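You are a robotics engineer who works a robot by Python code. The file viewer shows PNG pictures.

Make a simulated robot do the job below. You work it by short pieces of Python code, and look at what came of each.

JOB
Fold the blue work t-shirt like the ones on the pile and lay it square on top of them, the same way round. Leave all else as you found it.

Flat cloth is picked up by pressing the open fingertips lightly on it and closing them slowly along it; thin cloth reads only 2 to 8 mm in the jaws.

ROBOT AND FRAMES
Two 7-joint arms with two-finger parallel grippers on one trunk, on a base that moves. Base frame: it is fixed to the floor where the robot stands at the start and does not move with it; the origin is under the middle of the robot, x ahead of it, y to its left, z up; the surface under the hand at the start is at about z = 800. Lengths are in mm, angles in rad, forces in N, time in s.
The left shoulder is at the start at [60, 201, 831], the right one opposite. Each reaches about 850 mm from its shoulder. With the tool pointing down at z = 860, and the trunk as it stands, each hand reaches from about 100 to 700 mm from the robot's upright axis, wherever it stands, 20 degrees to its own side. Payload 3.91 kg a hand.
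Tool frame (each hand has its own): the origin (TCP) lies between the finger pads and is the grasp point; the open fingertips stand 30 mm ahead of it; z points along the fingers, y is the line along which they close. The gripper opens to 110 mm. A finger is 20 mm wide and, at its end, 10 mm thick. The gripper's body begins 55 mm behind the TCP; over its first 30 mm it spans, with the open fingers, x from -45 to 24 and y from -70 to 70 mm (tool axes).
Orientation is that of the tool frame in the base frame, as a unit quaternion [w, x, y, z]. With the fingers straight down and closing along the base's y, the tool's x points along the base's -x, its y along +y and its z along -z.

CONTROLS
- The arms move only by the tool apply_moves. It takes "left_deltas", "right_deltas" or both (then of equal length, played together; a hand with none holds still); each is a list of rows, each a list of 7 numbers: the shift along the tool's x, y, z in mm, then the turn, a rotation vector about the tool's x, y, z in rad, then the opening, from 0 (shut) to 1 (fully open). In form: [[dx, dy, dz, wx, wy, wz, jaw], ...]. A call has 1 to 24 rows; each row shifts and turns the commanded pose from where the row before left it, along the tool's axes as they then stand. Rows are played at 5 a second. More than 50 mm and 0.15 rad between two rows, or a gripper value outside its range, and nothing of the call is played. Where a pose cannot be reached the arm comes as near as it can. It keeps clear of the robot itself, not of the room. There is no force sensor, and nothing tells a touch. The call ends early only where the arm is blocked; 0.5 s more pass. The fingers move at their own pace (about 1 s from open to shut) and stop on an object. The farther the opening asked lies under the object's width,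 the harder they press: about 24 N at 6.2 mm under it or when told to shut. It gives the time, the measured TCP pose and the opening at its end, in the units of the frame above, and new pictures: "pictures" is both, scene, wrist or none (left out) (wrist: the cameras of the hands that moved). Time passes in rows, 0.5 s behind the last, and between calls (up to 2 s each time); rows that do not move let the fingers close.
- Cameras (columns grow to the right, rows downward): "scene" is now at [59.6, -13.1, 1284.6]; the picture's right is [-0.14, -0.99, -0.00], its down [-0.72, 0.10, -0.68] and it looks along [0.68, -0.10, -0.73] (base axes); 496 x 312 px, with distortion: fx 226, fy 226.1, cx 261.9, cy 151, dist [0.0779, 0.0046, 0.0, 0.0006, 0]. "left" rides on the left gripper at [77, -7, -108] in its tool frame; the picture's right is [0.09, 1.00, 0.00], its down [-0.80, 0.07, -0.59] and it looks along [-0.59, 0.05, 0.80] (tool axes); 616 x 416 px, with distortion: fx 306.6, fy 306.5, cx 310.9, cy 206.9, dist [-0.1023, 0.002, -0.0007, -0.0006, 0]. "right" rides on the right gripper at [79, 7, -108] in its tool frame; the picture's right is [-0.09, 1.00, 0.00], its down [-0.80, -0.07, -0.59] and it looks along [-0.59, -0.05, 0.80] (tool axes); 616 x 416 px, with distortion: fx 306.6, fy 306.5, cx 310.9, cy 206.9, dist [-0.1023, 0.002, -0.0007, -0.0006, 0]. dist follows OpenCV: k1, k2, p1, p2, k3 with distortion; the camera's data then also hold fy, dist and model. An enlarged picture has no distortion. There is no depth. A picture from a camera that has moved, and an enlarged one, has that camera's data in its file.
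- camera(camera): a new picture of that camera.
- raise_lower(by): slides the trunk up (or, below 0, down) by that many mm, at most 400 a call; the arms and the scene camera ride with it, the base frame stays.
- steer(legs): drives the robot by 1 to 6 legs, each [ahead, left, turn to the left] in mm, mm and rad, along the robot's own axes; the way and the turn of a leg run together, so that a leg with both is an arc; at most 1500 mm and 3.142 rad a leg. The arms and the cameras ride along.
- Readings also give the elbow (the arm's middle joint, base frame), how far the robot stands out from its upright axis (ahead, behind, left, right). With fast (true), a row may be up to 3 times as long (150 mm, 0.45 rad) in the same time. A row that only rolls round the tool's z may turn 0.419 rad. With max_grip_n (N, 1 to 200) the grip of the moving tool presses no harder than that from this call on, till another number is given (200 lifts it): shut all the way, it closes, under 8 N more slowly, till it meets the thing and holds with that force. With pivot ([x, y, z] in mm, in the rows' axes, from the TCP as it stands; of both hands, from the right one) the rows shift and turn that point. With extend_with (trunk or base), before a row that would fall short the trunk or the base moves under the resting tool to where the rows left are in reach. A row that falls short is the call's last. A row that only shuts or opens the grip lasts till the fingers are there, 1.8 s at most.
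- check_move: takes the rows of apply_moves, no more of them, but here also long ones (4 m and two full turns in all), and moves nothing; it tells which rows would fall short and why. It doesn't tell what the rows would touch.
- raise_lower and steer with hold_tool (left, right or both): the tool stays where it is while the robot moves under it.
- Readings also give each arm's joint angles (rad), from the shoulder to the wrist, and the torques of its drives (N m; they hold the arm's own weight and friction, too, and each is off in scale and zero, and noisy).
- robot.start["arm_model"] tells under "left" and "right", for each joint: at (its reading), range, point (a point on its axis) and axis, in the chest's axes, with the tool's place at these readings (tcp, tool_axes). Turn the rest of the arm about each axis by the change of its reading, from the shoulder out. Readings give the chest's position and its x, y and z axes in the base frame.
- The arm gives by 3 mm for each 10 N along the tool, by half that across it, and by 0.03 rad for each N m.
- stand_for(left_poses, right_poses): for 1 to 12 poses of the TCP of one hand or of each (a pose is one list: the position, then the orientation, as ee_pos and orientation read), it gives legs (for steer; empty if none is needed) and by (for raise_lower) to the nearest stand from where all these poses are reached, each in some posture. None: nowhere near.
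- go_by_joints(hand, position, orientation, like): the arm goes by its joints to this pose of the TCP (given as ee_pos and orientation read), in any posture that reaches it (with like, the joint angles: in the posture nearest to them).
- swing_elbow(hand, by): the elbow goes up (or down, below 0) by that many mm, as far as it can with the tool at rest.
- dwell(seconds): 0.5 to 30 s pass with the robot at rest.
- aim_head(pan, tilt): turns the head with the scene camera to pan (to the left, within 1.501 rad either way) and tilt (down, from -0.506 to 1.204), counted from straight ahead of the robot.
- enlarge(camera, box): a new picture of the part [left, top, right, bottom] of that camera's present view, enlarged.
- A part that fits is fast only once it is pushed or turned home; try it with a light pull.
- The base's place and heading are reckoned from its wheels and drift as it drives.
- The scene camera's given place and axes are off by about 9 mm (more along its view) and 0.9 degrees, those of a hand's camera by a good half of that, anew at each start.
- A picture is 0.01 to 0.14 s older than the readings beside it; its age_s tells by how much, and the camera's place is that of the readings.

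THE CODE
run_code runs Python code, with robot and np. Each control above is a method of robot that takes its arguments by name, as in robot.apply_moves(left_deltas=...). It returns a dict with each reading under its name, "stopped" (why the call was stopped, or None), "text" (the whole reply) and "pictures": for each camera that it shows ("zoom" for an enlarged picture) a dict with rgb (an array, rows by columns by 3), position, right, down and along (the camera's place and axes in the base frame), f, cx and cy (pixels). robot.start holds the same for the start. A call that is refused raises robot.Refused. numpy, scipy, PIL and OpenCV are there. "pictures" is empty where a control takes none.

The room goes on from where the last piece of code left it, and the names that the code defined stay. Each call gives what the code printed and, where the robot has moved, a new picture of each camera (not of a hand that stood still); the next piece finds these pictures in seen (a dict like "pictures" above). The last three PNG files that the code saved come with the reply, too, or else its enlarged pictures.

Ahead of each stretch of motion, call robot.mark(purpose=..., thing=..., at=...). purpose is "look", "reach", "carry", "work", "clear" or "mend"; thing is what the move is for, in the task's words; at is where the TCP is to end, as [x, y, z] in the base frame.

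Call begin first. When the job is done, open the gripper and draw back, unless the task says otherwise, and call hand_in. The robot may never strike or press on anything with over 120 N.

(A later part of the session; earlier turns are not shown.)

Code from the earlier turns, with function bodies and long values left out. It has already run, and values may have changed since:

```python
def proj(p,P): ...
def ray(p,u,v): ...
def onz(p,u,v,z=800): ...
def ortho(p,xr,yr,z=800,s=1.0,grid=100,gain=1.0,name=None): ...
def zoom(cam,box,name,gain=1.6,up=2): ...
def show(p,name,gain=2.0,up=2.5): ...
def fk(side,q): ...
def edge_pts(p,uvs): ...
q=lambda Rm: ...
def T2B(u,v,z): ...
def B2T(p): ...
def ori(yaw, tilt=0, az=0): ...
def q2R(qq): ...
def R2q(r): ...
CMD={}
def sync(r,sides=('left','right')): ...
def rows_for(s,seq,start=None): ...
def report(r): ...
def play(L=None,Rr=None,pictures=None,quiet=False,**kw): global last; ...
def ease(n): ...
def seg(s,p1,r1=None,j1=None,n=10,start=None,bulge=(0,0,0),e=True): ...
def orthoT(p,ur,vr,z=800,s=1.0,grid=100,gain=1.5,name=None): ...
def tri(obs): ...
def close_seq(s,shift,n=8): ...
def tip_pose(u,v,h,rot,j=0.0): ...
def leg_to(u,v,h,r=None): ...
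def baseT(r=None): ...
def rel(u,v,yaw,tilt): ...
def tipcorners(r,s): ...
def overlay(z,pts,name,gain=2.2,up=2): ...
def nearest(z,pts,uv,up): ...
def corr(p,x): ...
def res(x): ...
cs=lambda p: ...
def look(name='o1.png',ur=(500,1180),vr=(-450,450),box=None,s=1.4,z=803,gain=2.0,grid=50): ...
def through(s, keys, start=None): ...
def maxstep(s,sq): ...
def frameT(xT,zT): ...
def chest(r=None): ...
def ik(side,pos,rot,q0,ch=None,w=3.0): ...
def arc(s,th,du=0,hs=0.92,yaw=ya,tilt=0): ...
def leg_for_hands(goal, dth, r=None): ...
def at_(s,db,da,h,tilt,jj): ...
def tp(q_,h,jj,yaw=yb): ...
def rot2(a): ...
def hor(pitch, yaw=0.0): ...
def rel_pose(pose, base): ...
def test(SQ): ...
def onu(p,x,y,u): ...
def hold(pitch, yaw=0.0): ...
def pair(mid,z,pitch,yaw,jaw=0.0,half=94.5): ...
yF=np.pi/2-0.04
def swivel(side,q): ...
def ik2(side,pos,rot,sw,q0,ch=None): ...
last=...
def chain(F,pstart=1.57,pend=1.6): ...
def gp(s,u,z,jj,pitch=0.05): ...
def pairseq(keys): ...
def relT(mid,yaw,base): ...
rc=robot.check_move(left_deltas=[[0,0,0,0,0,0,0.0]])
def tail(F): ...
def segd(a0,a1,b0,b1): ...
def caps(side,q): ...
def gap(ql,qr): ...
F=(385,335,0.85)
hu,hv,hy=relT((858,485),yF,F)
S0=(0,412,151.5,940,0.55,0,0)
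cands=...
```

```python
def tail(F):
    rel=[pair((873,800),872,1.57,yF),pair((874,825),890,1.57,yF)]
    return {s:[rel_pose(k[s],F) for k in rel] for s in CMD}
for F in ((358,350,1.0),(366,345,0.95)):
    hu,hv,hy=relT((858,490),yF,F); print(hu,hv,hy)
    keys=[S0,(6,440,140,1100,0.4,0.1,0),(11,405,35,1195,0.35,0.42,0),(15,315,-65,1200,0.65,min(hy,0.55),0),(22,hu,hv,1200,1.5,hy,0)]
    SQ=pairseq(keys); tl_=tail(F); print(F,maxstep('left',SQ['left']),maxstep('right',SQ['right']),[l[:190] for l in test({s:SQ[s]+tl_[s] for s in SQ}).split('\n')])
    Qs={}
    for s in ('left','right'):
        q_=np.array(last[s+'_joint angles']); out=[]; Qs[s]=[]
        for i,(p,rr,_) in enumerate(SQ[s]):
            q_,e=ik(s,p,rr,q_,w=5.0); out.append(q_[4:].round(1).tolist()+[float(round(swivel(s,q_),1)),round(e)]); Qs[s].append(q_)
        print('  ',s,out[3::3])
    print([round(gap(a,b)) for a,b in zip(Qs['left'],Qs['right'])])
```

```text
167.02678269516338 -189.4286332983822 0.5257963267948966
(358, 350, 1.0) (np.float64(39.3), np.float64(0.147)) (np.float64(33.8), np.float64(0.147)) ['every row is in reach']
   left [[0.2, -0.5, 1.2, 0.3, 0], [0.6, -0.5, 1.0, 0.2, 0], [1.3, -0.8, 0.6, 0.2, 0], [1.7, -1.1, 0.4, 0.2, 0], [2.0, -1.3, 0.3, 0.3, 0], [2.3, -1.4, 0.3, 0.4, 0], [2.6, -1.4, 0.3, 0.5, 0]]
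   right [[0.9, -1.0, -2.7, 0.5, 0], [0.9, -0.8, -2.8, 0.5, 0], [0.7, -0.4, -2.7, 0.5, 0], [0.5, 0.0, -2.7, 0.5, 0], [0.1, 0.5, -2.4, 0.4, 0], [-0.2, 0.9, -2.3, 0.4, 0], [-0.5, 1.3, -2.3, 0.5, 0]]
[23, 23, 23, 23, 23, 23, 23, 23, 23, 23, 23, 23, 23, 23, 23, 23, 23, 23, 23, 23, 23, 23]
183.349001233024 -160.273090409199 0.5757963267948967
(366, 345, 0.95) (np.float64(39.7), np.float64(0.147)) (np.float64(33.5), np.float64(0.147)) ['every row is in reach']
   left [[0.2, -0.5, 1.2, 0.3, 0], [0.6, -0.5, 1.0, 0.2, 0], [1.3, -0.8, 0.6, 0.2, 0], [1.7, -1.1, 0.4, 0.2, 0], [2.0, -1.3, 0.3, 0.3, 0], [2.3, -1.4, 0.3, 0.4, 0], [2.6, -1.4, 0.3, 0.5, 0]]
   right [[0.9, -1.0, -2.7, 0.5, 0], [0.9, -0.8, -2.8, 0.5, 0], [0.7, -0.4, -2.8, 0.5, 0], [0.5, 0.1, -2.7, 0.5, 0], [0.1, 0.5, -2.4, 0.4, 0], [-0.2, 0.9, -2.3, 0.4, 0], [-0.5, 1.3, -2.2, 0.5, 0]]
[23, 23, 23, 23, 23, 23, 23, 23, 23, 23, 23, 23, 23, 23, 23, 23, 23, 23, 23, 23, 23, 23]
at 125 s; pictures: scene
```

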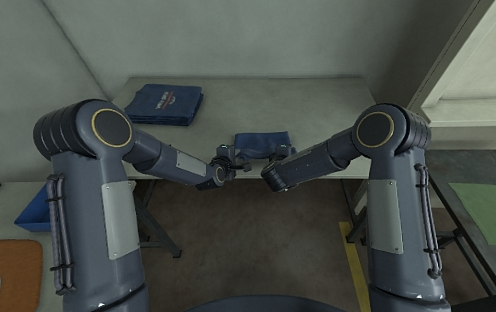

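```python
F=(358,350,1.0); hu,hv,hy=relT((858,490),yF,F)
keys=[S0,(6,440,140,1100,0.4,0.1,0),(11,408,45,1195,0.35,0.42,0),(16,315,-65,1202,0.65,hy,0),(24,hu,hv,1202,1.5,hy,0)]
SQ=pairseq(keys); t=test(SQ); print(t,maxstep('left',SQ['left']),maxstep('right',SQ['right']))
if t.startswith('every'):
    r=play(SQ['left'],SQ['right'])
    print(swivel('left',last['left_joint angles']),swivel('right',last['right_joint angles']))
    z1=zoom('scene',[220,20,496,300],'z1.png',2.2,2.2)
    print(test({s:[rel_pose(k[s],F) for k in (pair((860,540),1150,1.57,yF),pair((866,650),1050,1.57,yF),pair((873,800),872,1.57,yF),pair((874,825),890,1.57,yF))] for s in CMD}))
```

```text
every row is in reach (np.float64(37.5), np.float64(0.131)) (np.float64(31.6), np.float64(0.131))
left T [ 113.5 -101.3 1231.6] err [-0.5  1.   0.6] rot 0.003 w 8.4 q [-0.923, 0.864, 0.422, 1.037, 2.58, -1.414, 0.269] tq [-2.84, -13.92, 1.42, -6.43, -0.33, 0.5, 0.03] elb [  -6.  239. 1410.]
right T [ 210.3 -264.3 1232.5] err [1.4 1.5 1.5] rot 0.005 w 6.8 q [0.283, 0.086, 0.101, 1.47, -0.499, 1.307, -2.253] tq [-3.1, -10.85, 2.67, -6.16, -0.42, -0.35, 0.06] elb [-136. -169. 1447.]
stopped None base [-182.1, 199.3, -0.212] chest [-183.4, 196.4, 1132.9] t 131.0
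0.5002578184716708 0.45568175101723934
every row is in reach
at 131 s; pictures: scene, right, left, z1.png
```

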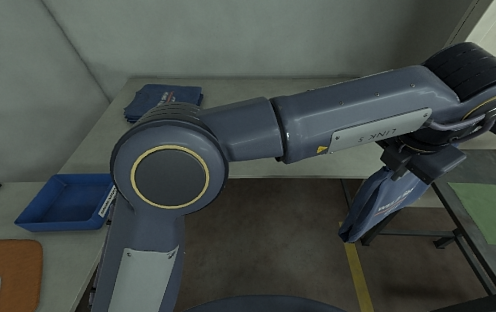

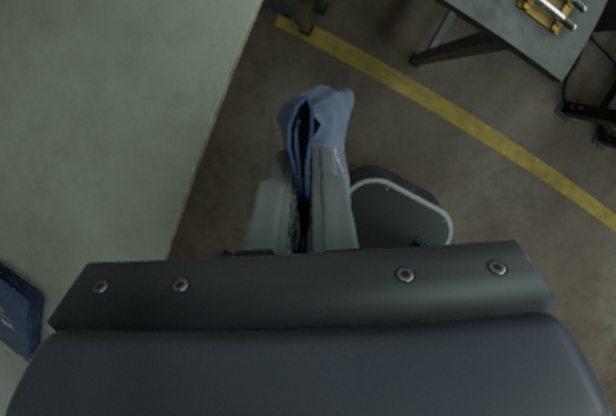

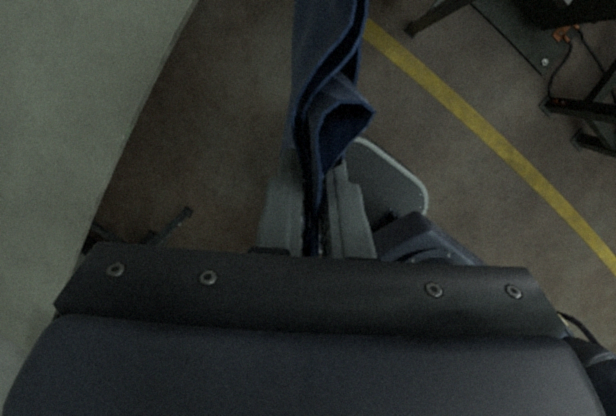

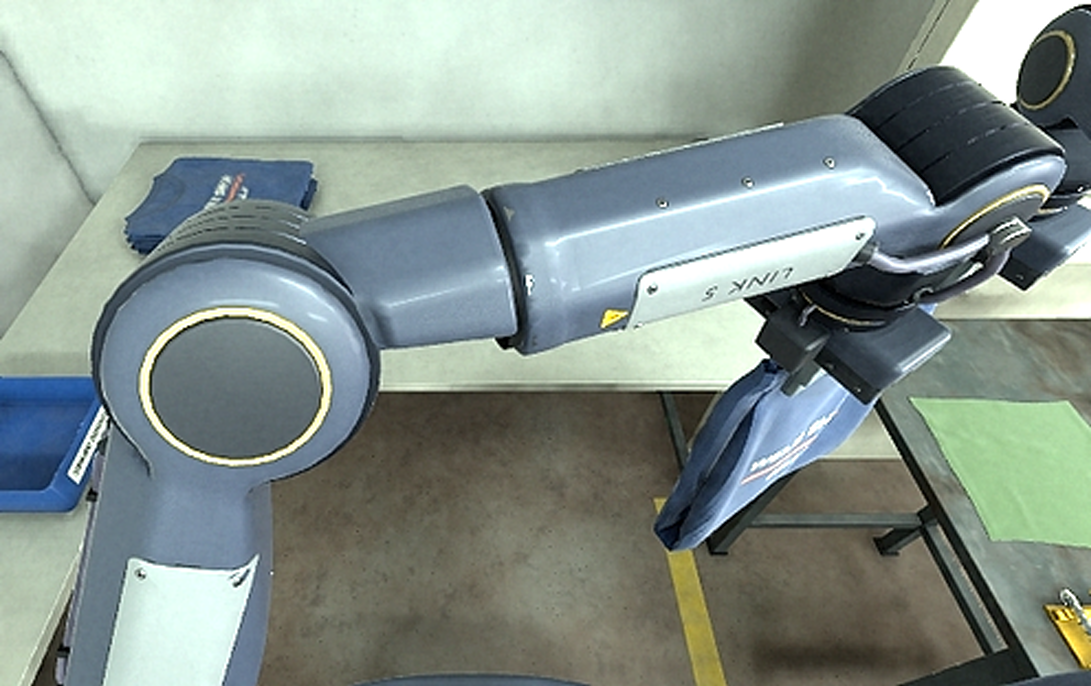

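```python
lg=leg_to(354,346,1.0); print(lg)
(cu,cv),ch=baseT(); mins=[]
for t in np.linspace(0.5,1,11):
    th=lg[2]*t; a=np.sin(th)/lg[2]; b=(1-np.cos(th))/lg[2]
    pos=np.array([cu,cv])+rot2(ch)@np.array([a*lg[0]-b*lg[1],b*lg[0]+a*lg[1]]); h=ch+th
    q_=np.abs(rot2(-h)@(np.array([361,722])-pos))-145; d=np.linalg.norm(np.maximum(q_,0))-110-30
    col=max((pos+rot2(h)@np.array(c))[0] for c in ((-100,87),(-100,-87)))
    mins.append((round(d),round(406-col)))
print(mins)
last=robot.steer(legs=[lg]); sync(last); report(last); print(baseT())
```

```text
[619.3305931889338, -112.6730235808252, 1.0050000000000001]
[(266, 361), (245, 325), (223, 289), (201, 254), (179, 220), (157, 187), (134, 154), (112, 122), (89, 91), (66, 62), (43, 33)]
left T [ 733.3  528.  1231.6] err [0. 0. 0.] rot 0.0 w 8.4 q [-0.922, 0.869, 0.424, 1.028, 2.585, -1.421, 0.265] tq [-3.18, -14.32, 1.46, -6.2, -0.3, 0.46, 0.11] elb [ 379.  588. 1409.]
right T [ 922.4  533.7 1232. ] err [0. 0. 0.] rot 0.0 w 6.8 q [0.283, 0.087, 0.101, 1.468, -0.499, 1.309, -2.251] tq [-3.11, -11.08, 2.6, -6.3, -0.29, -0.45, 0.0] elb [ 671.  277. 1447.]
stopped None base [411.9, 278.6, 0.855] chest [414.2, 281.2, 1132.9] t 135.6
(array([345.8, 357.3]), 1.062)
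at 136 s; pictures: scene, right, left
```

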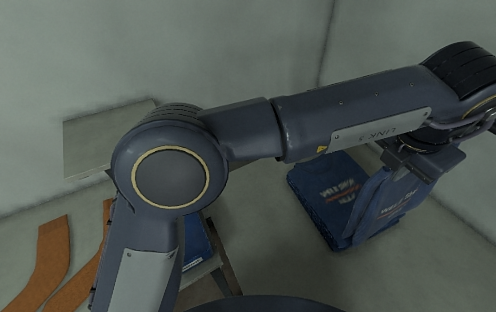

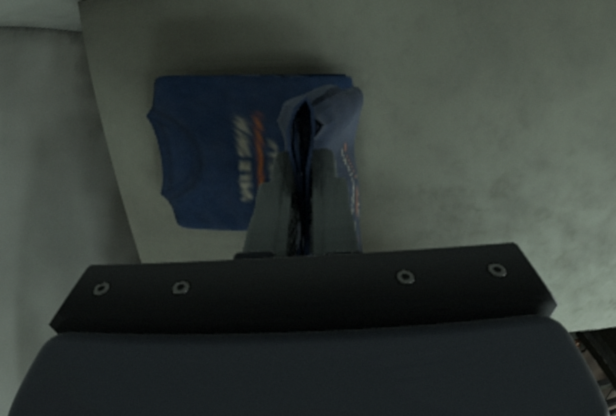

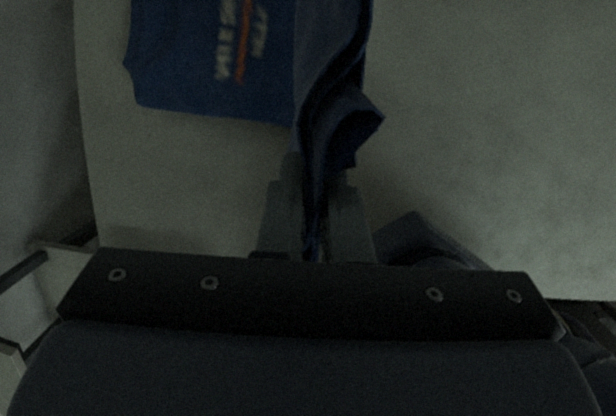

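```python
zr=robot.enlarge(camera='right',box=[130,55,390,250])['pictures']['zoom']
orthoT(zr,(660,1060),(440,900),z=857,s=2.2,grid=25,gain=3,name='o1.png')
zs=look('o2.png',(660,1060),(440,900),z=857,s=2.2,grid=25,gain=2.6)
zh=cs(robot.enlarge(camera='scene',box=[275,135,455,265])['pictures']['zoom']); overlay(zh,np.zeros((0,3)),'z1.png',2.8,2.4)
pl=seen['left']
print('left cam: near edge',[B2T(onz(pl,*uv,855)).round().tolist() for uv in [(135,102),(200,117),(280,126)]],'neck',B2T(onz(pl,123,64,857)).round())
```

```text
left cam: near edge [[729.0, 841.0, 855.0], [714.0, 726.0, 855.0], [713.0, 593.0, 855.0]] neck [789. 857. 857.]
at 139 s; pictures: o1.png, o2.png, z1.png
```

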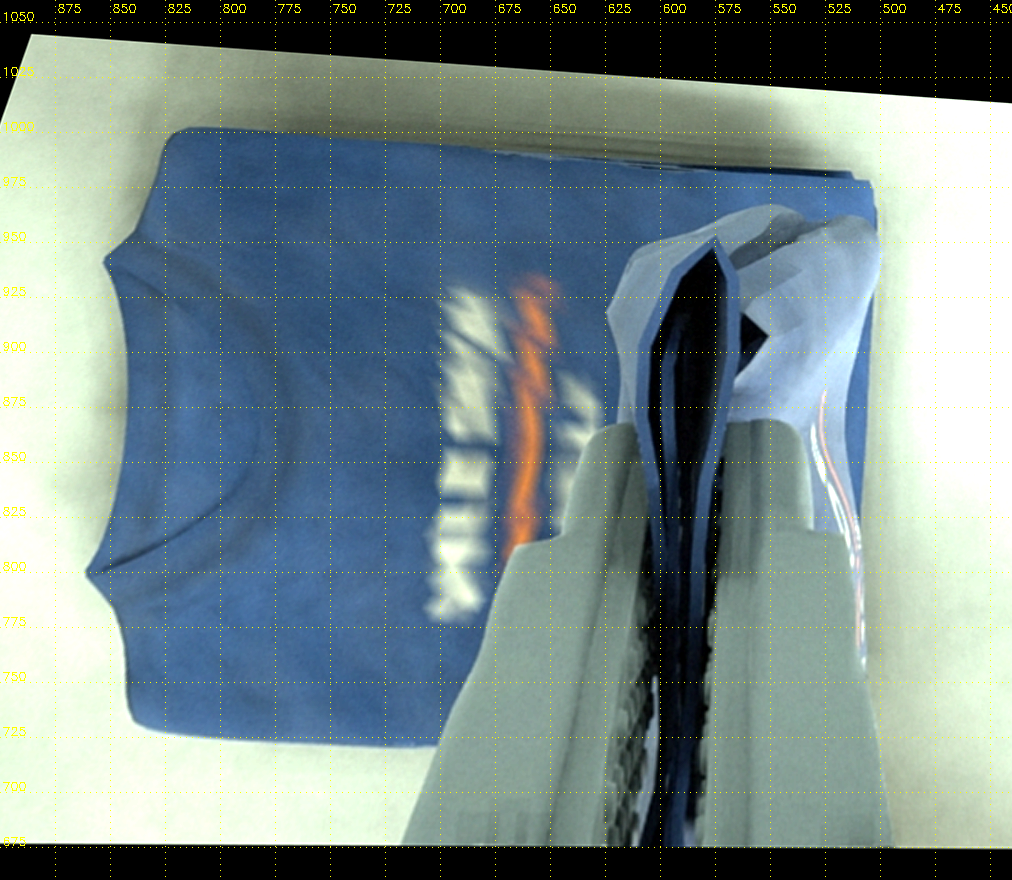

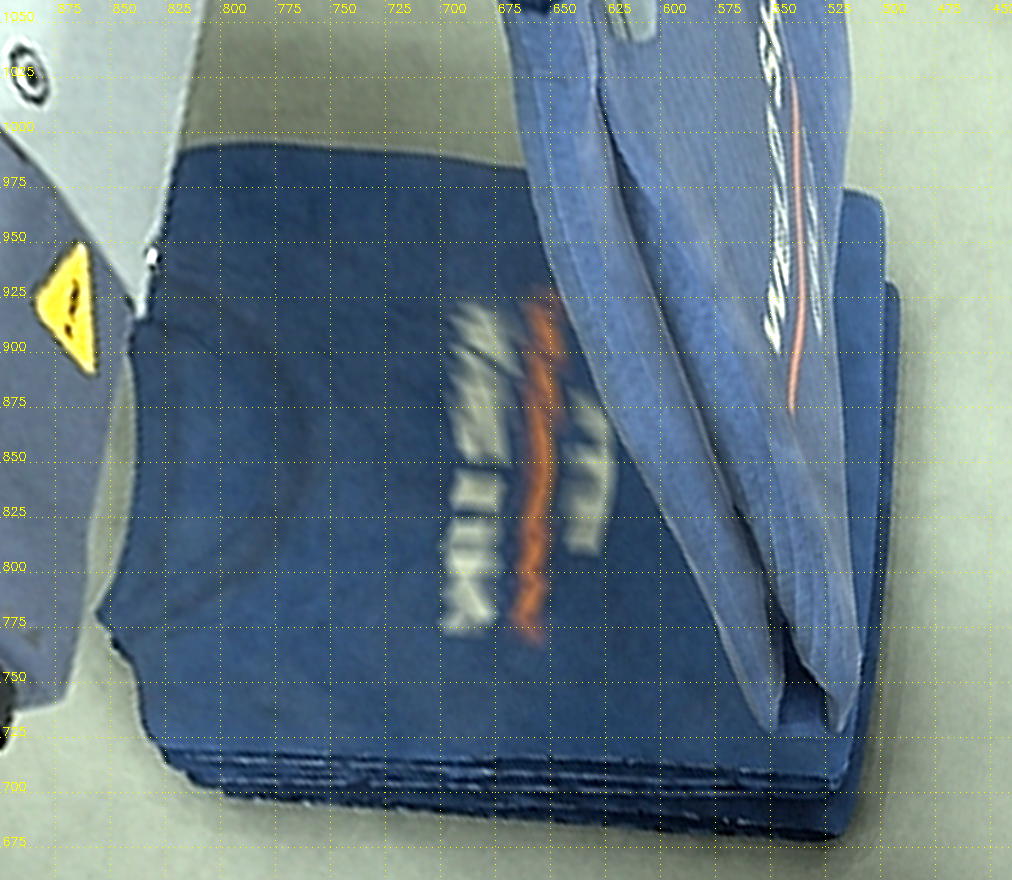

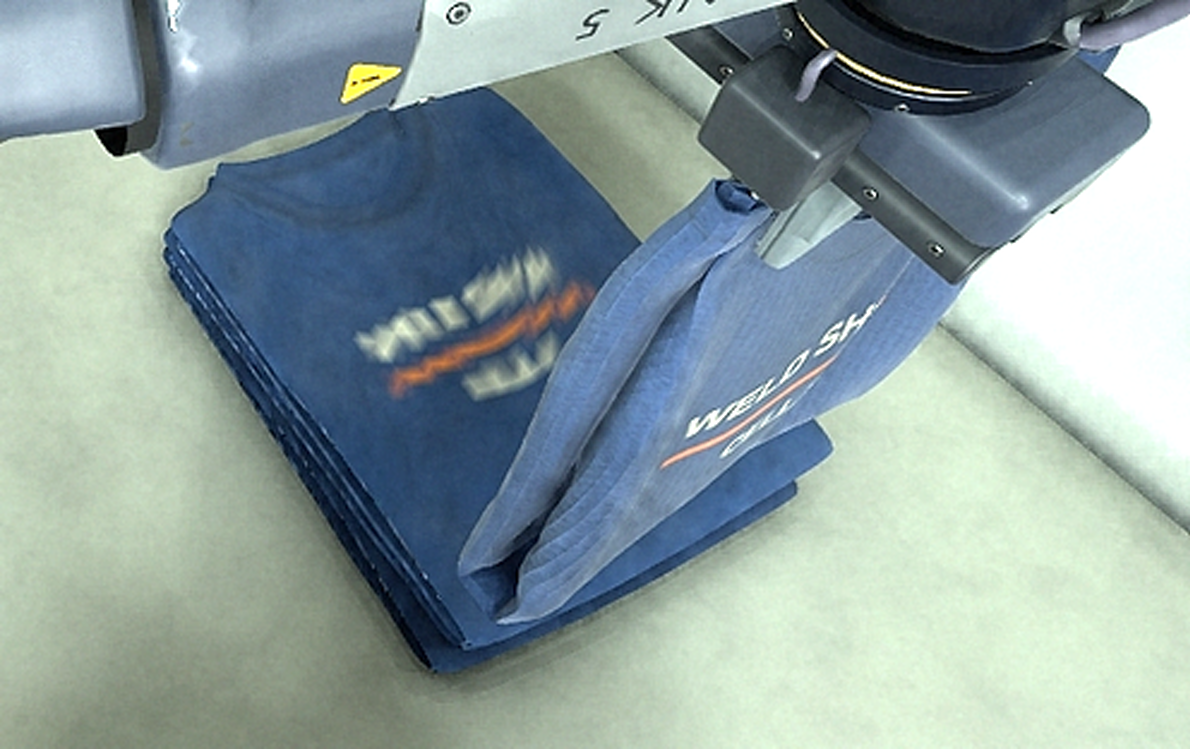

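```python
def cur_state():
    T={s:B2T(CMD[s][0]+CMD[s][1].apply([0,0,30])) for s in CMD}; m=(T['left']+T['right'])/2; d=T['left']-T['right']
    return m,np.arctan2(d[1],d[0])-np.pi/2
m,y0=cur_state(); print(m,y0)
yF=np.pi/2-0.06; uc=lambda v:843+(v-510)*0.068
keys=[(0,m[0],m[1],m[2],1.5,y0,0),(5,uc(503),503,1188,1.57,yF,0),(8,uc(510),510,1166,1.6,yF,0),(12,uc(560),560,1132,1.62,yF,0),(16,uc(615),615,1085,1.65,yF,0)]
SQ=pairseq(keys)
rest=[pair((uc(720),720),975,1.68,yF),pair((uc(808),808),874,1.68,yF),pair((uc(830),830),885,1.6,yF)]
t=test({s:SQ[s]+[k[s] for k in rest] for s in SQ}); print(t,maxstep('left',SQ['left']))
robot.mark(purpose='carry',thing='folded blue work t-shirt: lay it on the pile',at=rest[1]['left'][0].tolist())
if test(SQ).startswith('every'):
    r=play(SQ['left'],SQ['right'],pictures='wrist')
    zh=cs(robot.enlarge(camera='scene',box=[275,135,455,265])['pictures']['zoom']); overlay(zh,np.zeros((0,3)),'z1.png',2.8,2.4)
    zr=robot.enlarge(camera='right',box=[130,30,480,270])['pictures']['zoom']
    orthoT(zr,(660,1060),(440,900),z=862,s=2.2,grid=25,gain=3,name='o1.png')
    orthoT(r['pictures']['left'],(660,1060),(440,900),z=862,s=2.2,grid=25,gain=3.5,name='o2.png')
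```

```text
[ 835.1487325   533.01201975 1202.77715512] -4.681709318342642
left hand would fall short: row 1, 2, 3, 4 (row 1: the arm would meet the other arm; short by 140.0 mm and 1.553 rad; another posture of the arm reaches the last pose; with extend_with the robot looks for a place from which the rows are in reach)
right hand would fall short: row 1, 2, 3 (row 1: the arm would meet the other arm; short by 109.0 mm and 1.553 rad; another posture of the arm reaches the last pose; with extend_with the robot looks for a place from which the rows are in reach) (np.float64(175.0), np.float64(1.941))
at 140 s; pictures: scene
```

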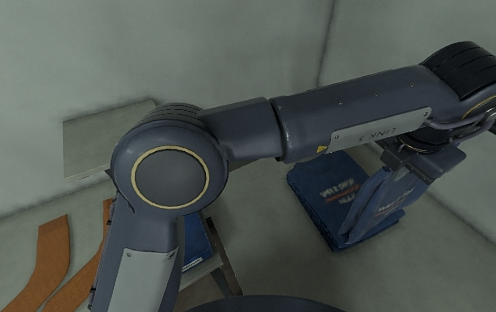

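```python
y0=y0%(2*np.pi); print(y0)
keys=[(0,m[0],m[1],m[2],1.5,y0,0),(5,uc(503),503,1188,1.57,yF,0),(8,uc(510),510,1166,1.6,yF,0),(12,uc(560),560,1132,1.62,yF,0),(16,uc(615),615,1085,1.65,yF,0)]
SQ=pairseq(keys)
t=test({s:SQ[s]+[k[s] for k in rest] for s in SQ}); print(t,maxstep('left',SQ['left']))
if test(SQ).startswith('every') and maxstep('left',SQ['left'])[0]<40:
    r=play(SQ['left'],SQ['right'],pictures='wrist')
    zh=cs(robot.enlarge(camera='scene',box=[275,135,455,265])['pictures']['zoom']); overlay(zh,np.zeros((0,3)),'z1.png',2.8,2.4)
    zr=robot.enlarge(camera='right',box=[130,30,480,270])['pictures']['zoom']
    orthoT(zr,(660,1060),(440,900),z=862,s=2.2,grid=25,gain=3,name='o1.png')
    orthoT(r['pictures']['left'],(660,1060),(440,900),z=862,s=2.2,grid=25,gain=3.5,name='o2.png')
```

```text
1.6014759888369445
every row is in reach (np.float64(19.5), np.float64(0.029))
left T [ 748.4  622.5 1114.1] err [-0.1 -0.9  0.1] rot 0.006 w 8.4 q [-0.546, 1.018, 0.607, 1.164, 2.489, -1.187, 0.084] tq [-3.73, -15.51, 3.07, -5.95, -0.11, 0.49, 0.05] elb [ 389.  686. 1352.]
right T [ 936.7  611.3 1114.3] err [-0.5 -0.8  0.3] rot 0.003 w 6.8 q [0.206, 0.445, 0.079, 1.414, -0.674, 1.225, -1.96] tq [-4.33, -14.52, 2.44, -5.78, -0.41, -0.27, 0.0] elb [ 735.  372. 1410.]
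stopped None base [411.8, 278.5, 0.855] chest [414.1, 281.5, 1133.4] t 143.6
at 144 s; pictures: scene, right, left, z1.png, o1.png, o2.png
```

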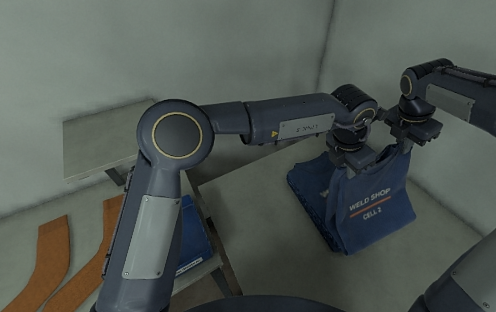

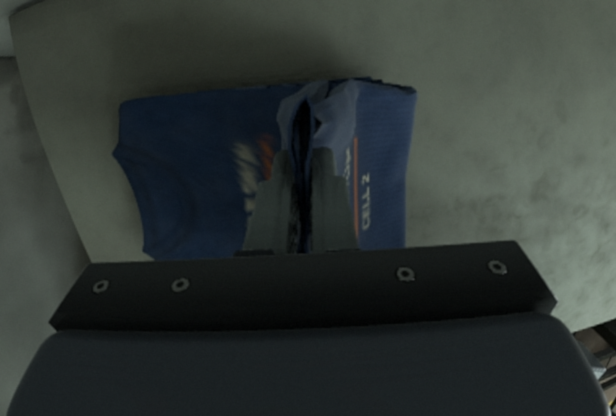

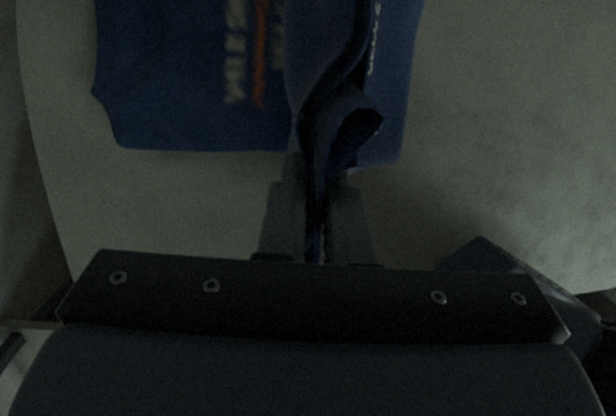

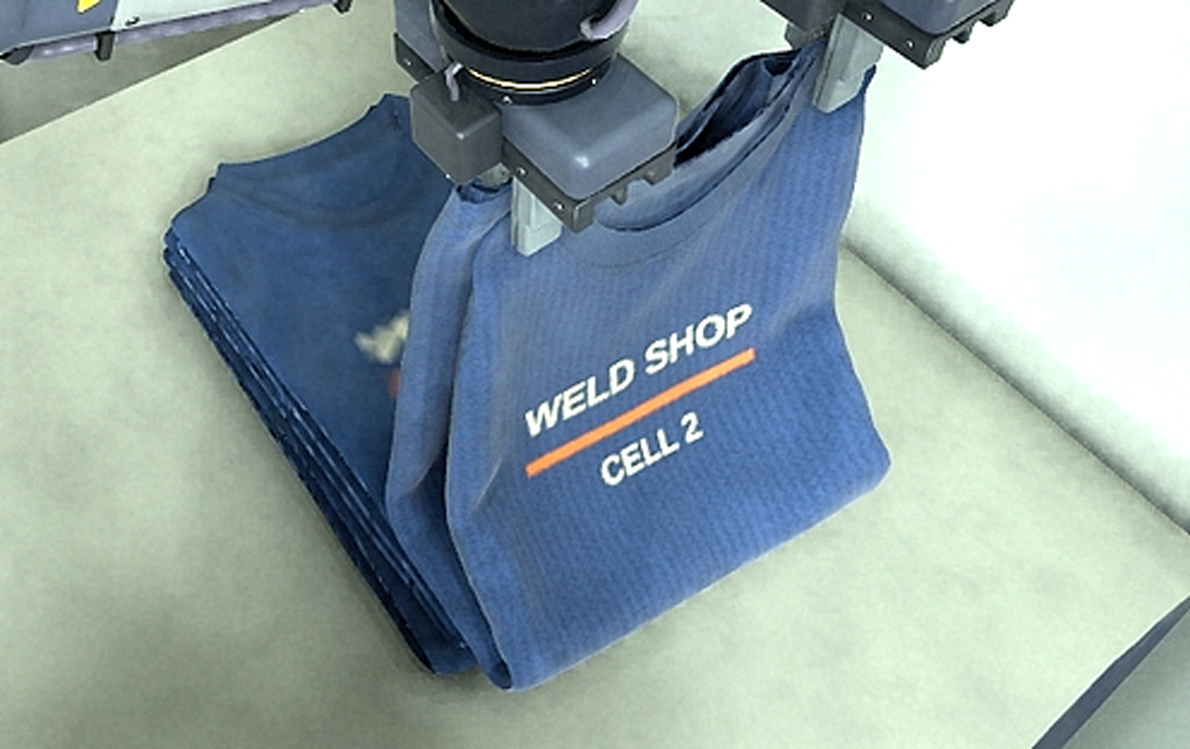

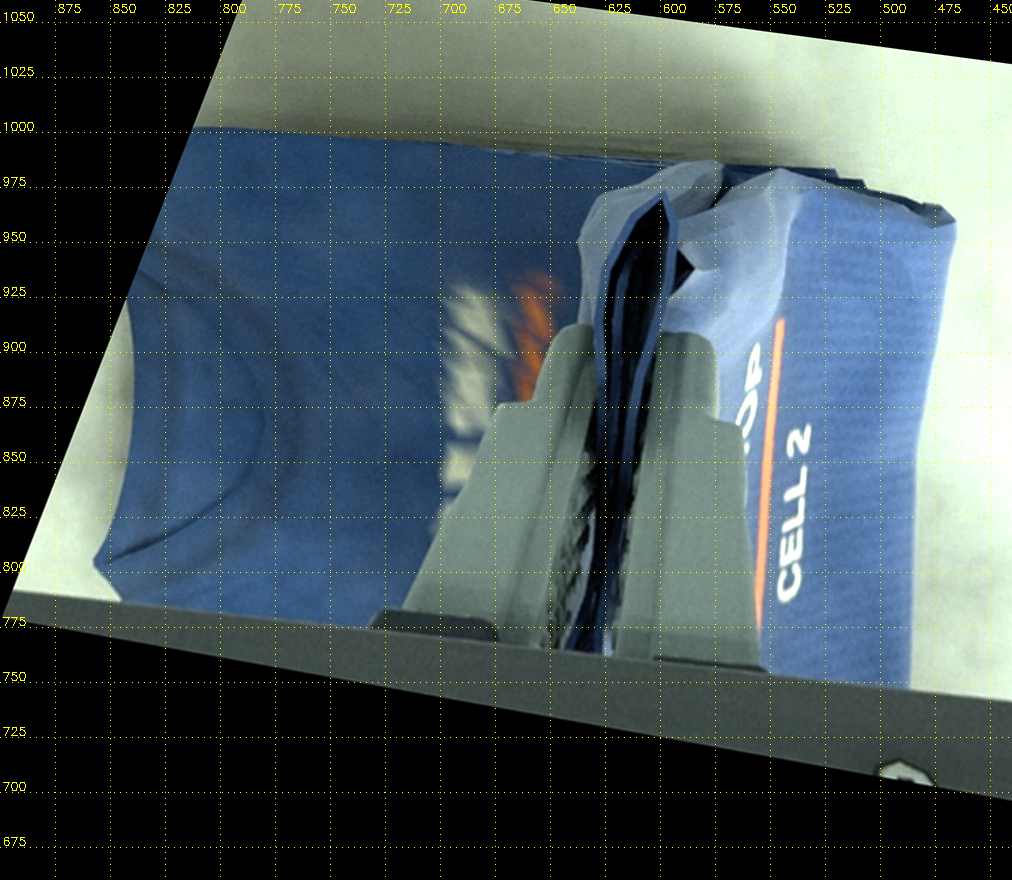

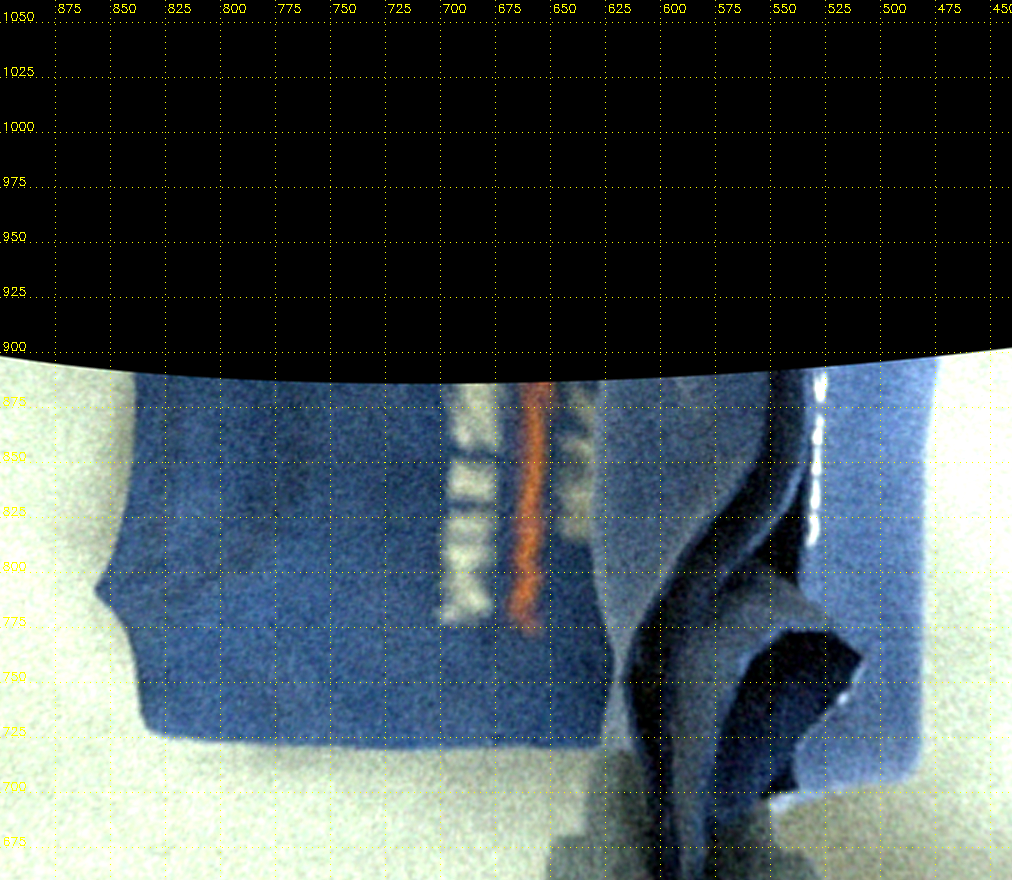

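```python
keys=[(0,uc(615),615,1085,1.65,yF,0),(5,uc(680),680,1068,1.7,yF,0),(10,uc(742),742,1030,1.74,yF,0)]
SQ=pairseq(keys); t=test(SQ); print(t,maxstep('left',SQ['left']))
def views(r,zz=865):
    zh=cs(robot.enlarge(camera='scene',box=[265,135,445,265])['pictures']['zoom']); overlay(zh,np.zeros((0,3)),'z1.png',2.8,2.4)
    orthoT(r['pictures']['right'],(660,1060),(440,900),z=zz,s=2.2,grid=25,gain=3,name='o1.png')
    orthoT(zh,(660,1060),(440,900),z=zz,s=2.2,grid=25,gain=2.8,name='o2.png'); return zh
if t.startswith('every'):
    r=play(SQ['left'],SQ['right'],pictures='wrist'); zh=views(r)
```

```text
every row is in reach (np.float64(15.6), np.float64(0.011))
left T [ 757.3  752.9 1059. ] err [-0.  -0.1  0.3] rot 0.008 w 8.4 q [-0.342, 1.218, 0.668, 0.866, 2.464, -1.288, -0.225] tq [-5.15, -17.93, 2.9, -4.29, 0.1, 0.61, 0.11] elb [ 398.  742. 1279.]
right T [ 945.9  741.3 1059.4] err [-0.1 -0.3  0.7] rot 0.005 w 6.8 q [0.075, 0.911, 0.068, 0.871, -0.709, 1.421, -1.941] tq [-6.2, -19.36, 2.27, -5.68, -0.35, -0.03, -0.01] elb [ 758.  501. 1321.]
stopped None base [411.8, 278.5, 0.855] chest [414.4, 282.4, 1132.8] t 146.5
at 147 s; pictures: scene, right, left, z1.png, o1.png, o2.png
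```

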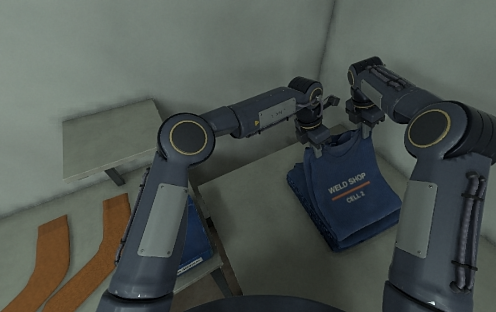

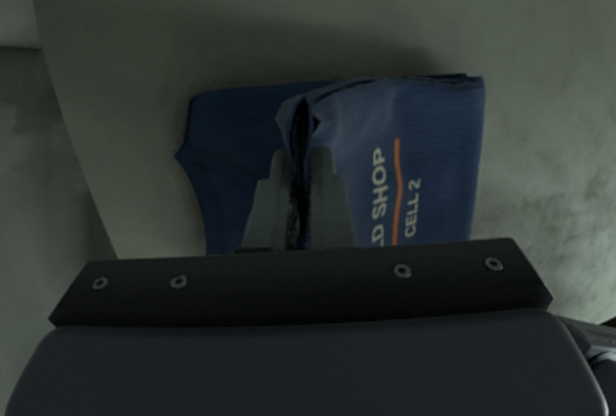

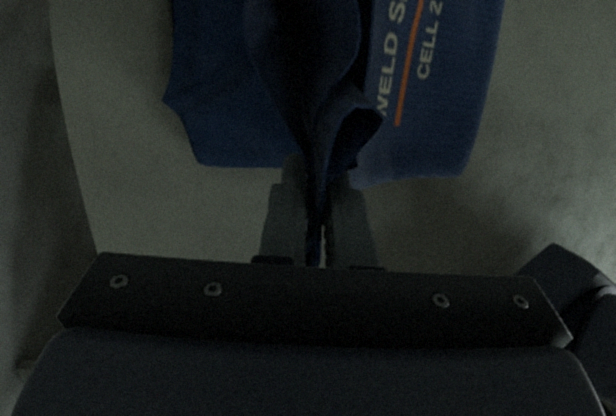

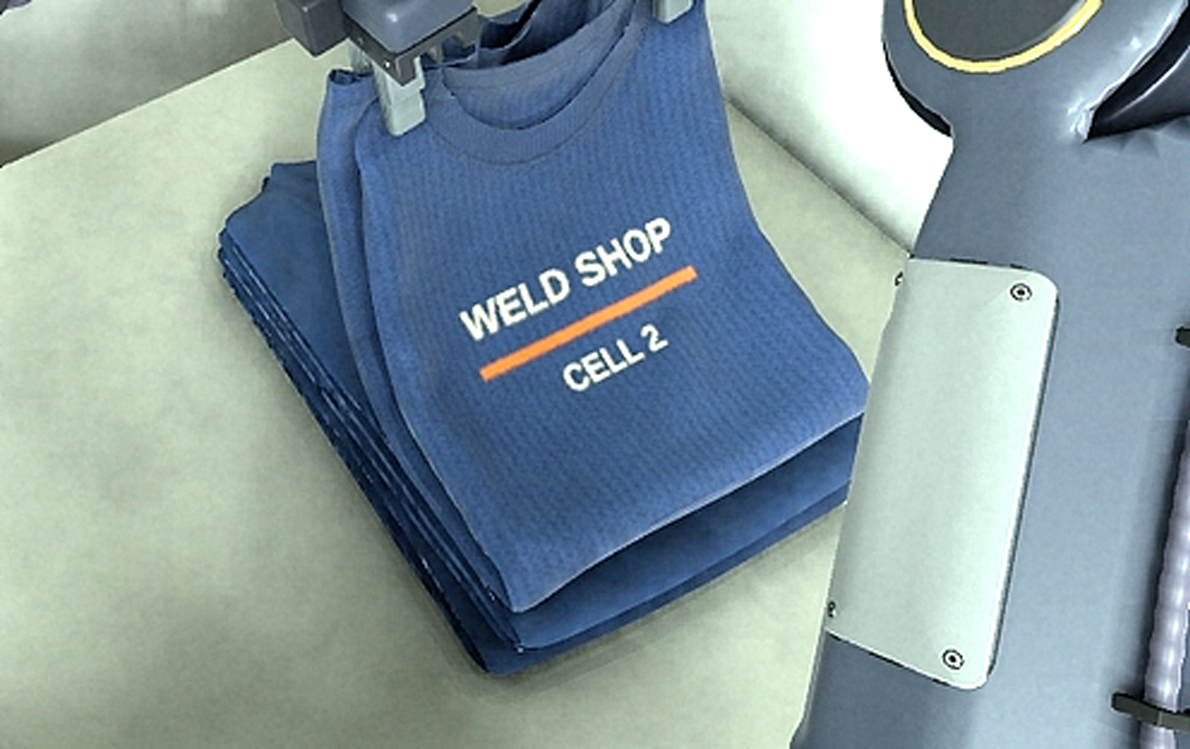

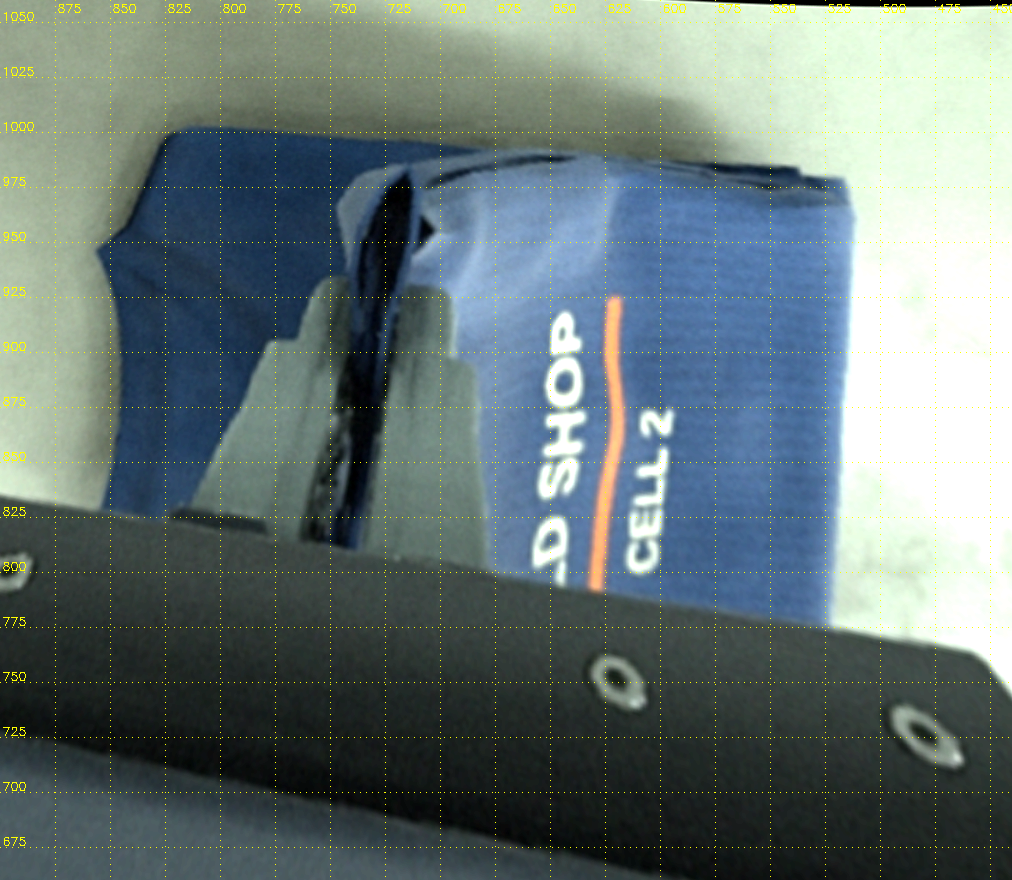

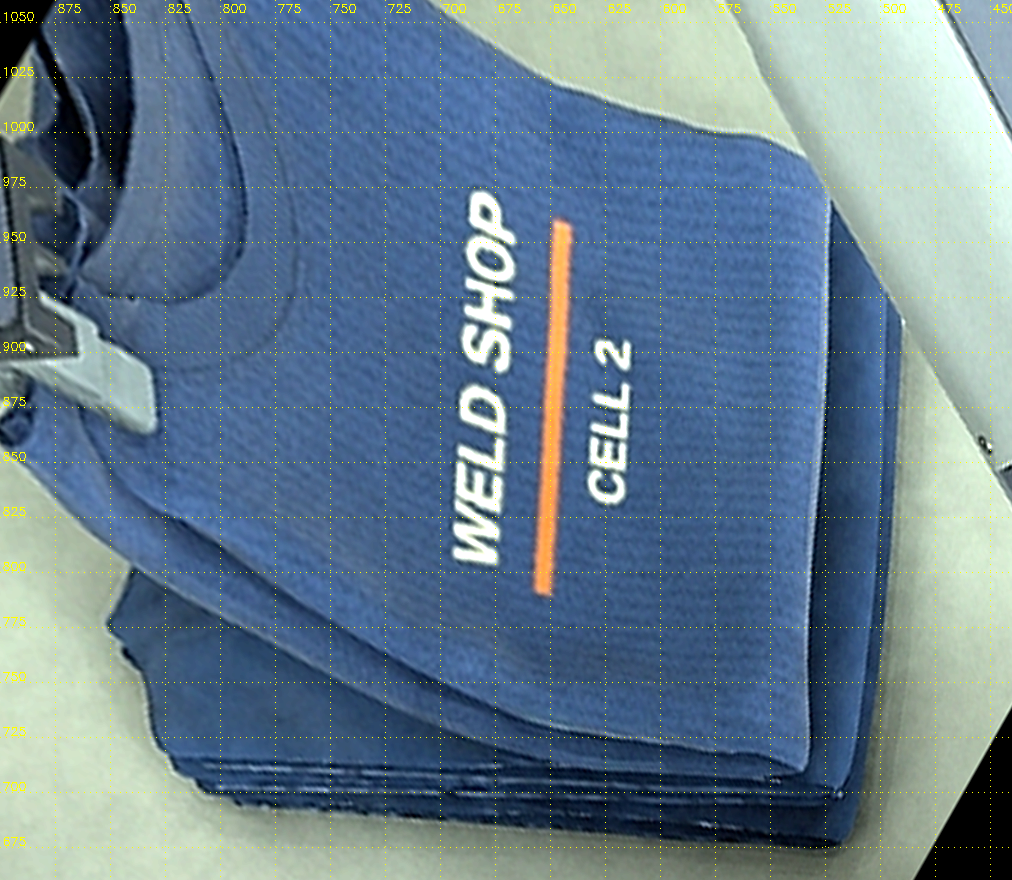

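```python
keys=[(0,uc(742),742,1030,1.74,yF,0),(6,uc(630),630,1098,1.66,yF,0),(10,uc(555),555,1155,1.6,yF,0),(13,uc(529),529,1180,1.58,yF,0),(16,uc(531),531,1165,1.6,yF,0),(20,uc(579),579,1132,1.62,yF,0),(24,uc(634),634,1083,1.65,yF,0)]
SQ=pairseq(keys); t=test(SQ); print(t,maxstep('left',SQ['left']))
robot.mark(purpose='mend',thing='folded blue work t-shirt: set its fold on the pile edge',at=SQ['left'][-1][0].tolist())
if t.startswith('every'):
    r=play(SQ['left'],SQ['right'],pictures='wrist'); zh=views(r)
```

```text
every row is in reach (np.float64(26.6), np.float64(0.017))
left T [ 749.9  642.  1111.7] err [ 0.  -0.4 -0.3] rot 0.007 w 8.4 q [-0.496, 1.049, 0.67, 1.127, 2.429, -1.225, 0.065] tq [-4.43, -15.56, 3.14, -5.48, -0.09, 0.57, 0.05] elb [ 390.  699. 1339.]
right T [ 938.1  630.1 1112.4] err [-0.4 -1.   0.4] rot 0.003 w 6.8 q [0.176, 0.494, 0.075, 1.354, -0.677, 1.246, -1.95] tq [-5.12, -14.9, 2.68, -5.99, -0.41, -0.18, 0.06] elb [ 739.  387. 1403.]
stopped None base [411.8, 278.5, 0.855] chest [414.1, 281.6, 1132.4] t 152.8
at 153 s; pictures: scene, right, left, z1.png, o1.png, o2.png
```

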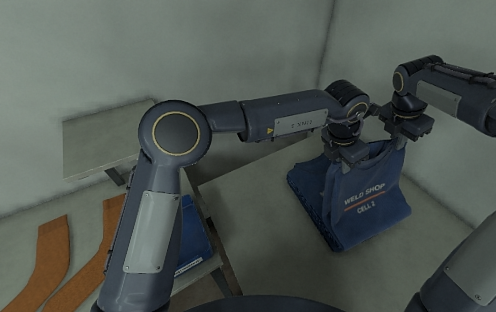

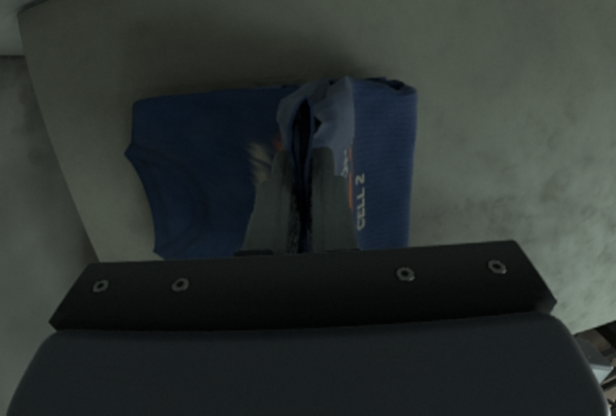

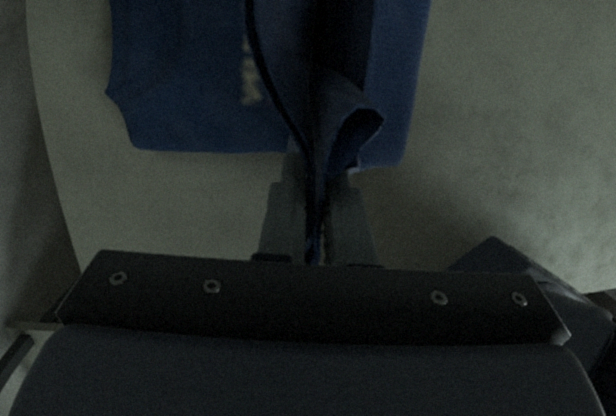

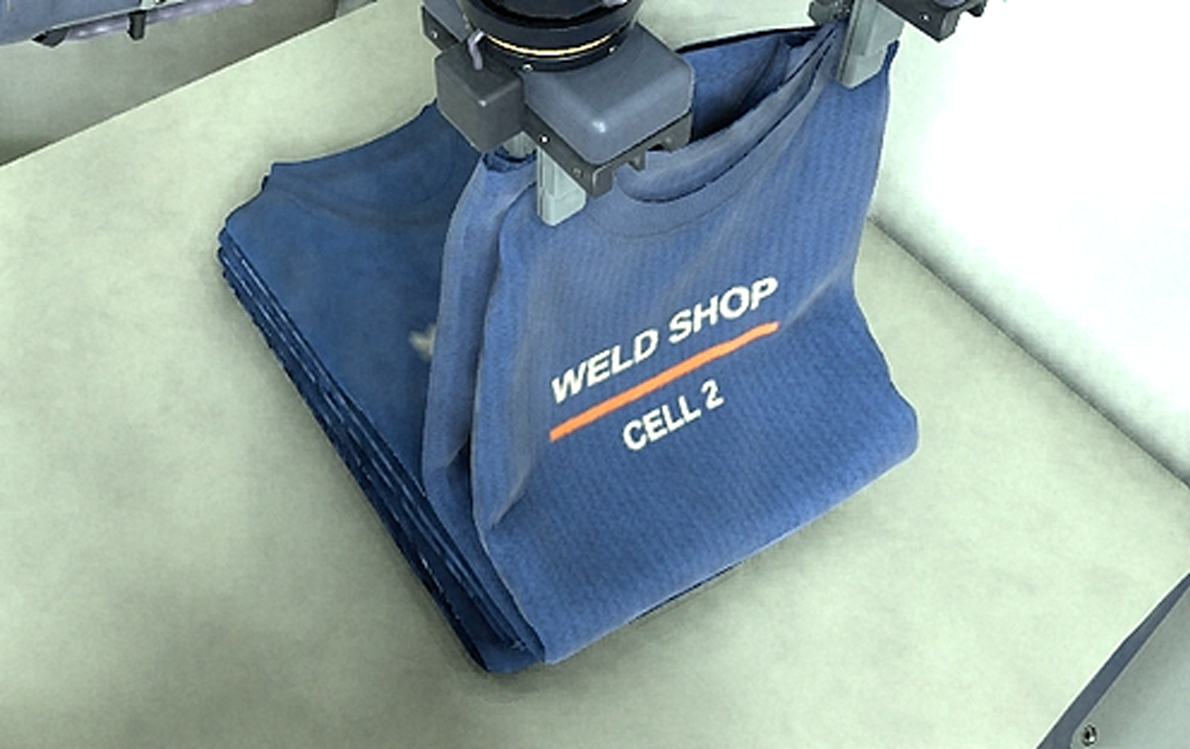

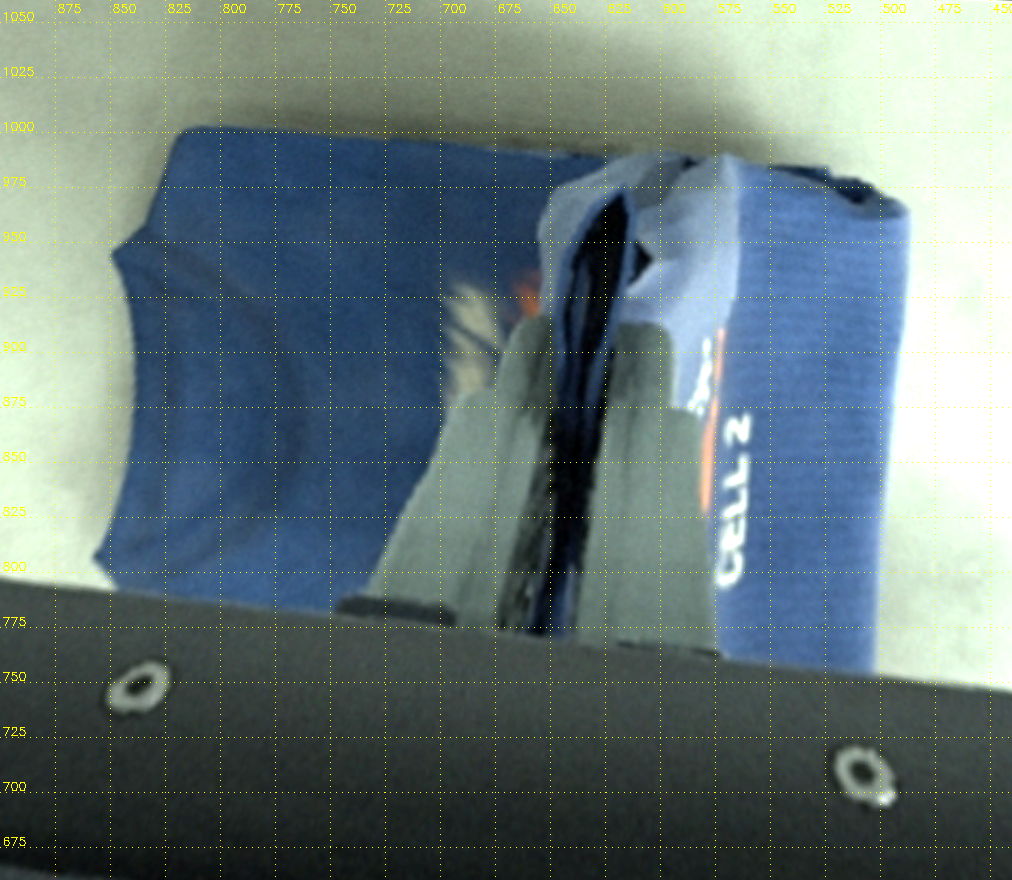

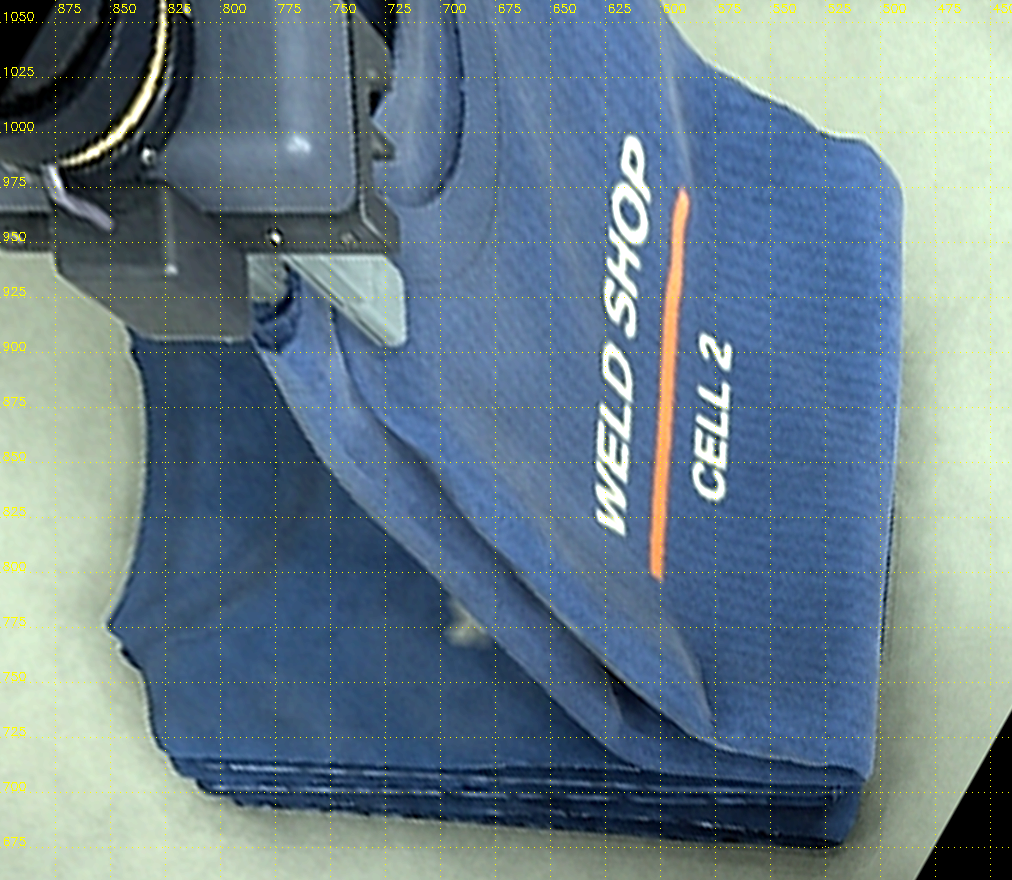

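```python
for pe in (1.8,1.74,1.68,1.6):
    keys=[(0,uc(634),634,1083,1.65,yF,0),(5,uc(700),700,1028,1.7,yF,0),(9,uc(752),752,967,pe,yF,0),(13,uc(788),788,912,pe,yF,0),(17,uc(803),803,878,pe,yF,0)]
    SQ=pairseq(keys); t=test(SQ); print(pe,t[:150],maxstep('left',SQ['left']))
    if t.startswith('every'): break
robot.mark(purpose='carry',thing='folded blue work t-shirt: lay it on the pile',at=SQ['left'][-1][0].tolist())
if t.startswith('every'):
    r=play(SQ['left'],SQ['right'],pictures='wrist'); zh=views(r)
```

```text
1.8 every row is in reach (np.float64(21.6), np.float64(0.033))
left T [762.3 816.4 907.9] err [0.7 0.7 1.6] rot 0.005 w 8.7 q [-0.246, 1.55, 0.658, 0.578, 2.438, -1.23, -0.468] tq [-5.64, -17.56, 2.02, -3.34, 0.13, 0.37, -0.01] elb [ 425.  760. 1168.]
right T [950.5 804.5 907.7] err [0.3 0.2 1.4] rot 0.005 w 7.2 q [0.08, 1.44, 0.031, 0.316, -0.716, 1.466, -2.009] tq [-7.28, -21.47, 0.5, -4.71, -0.21, -0.43, 0.09] elb [ 749.  583. 1165.]
stopped None base [411.8, 278.5, 0.855] chest [414.3, 282.9, 1133.1] t 157.3
at 158 s; pictures: scene, right, left, z1.png, o1.png, o2.png
```

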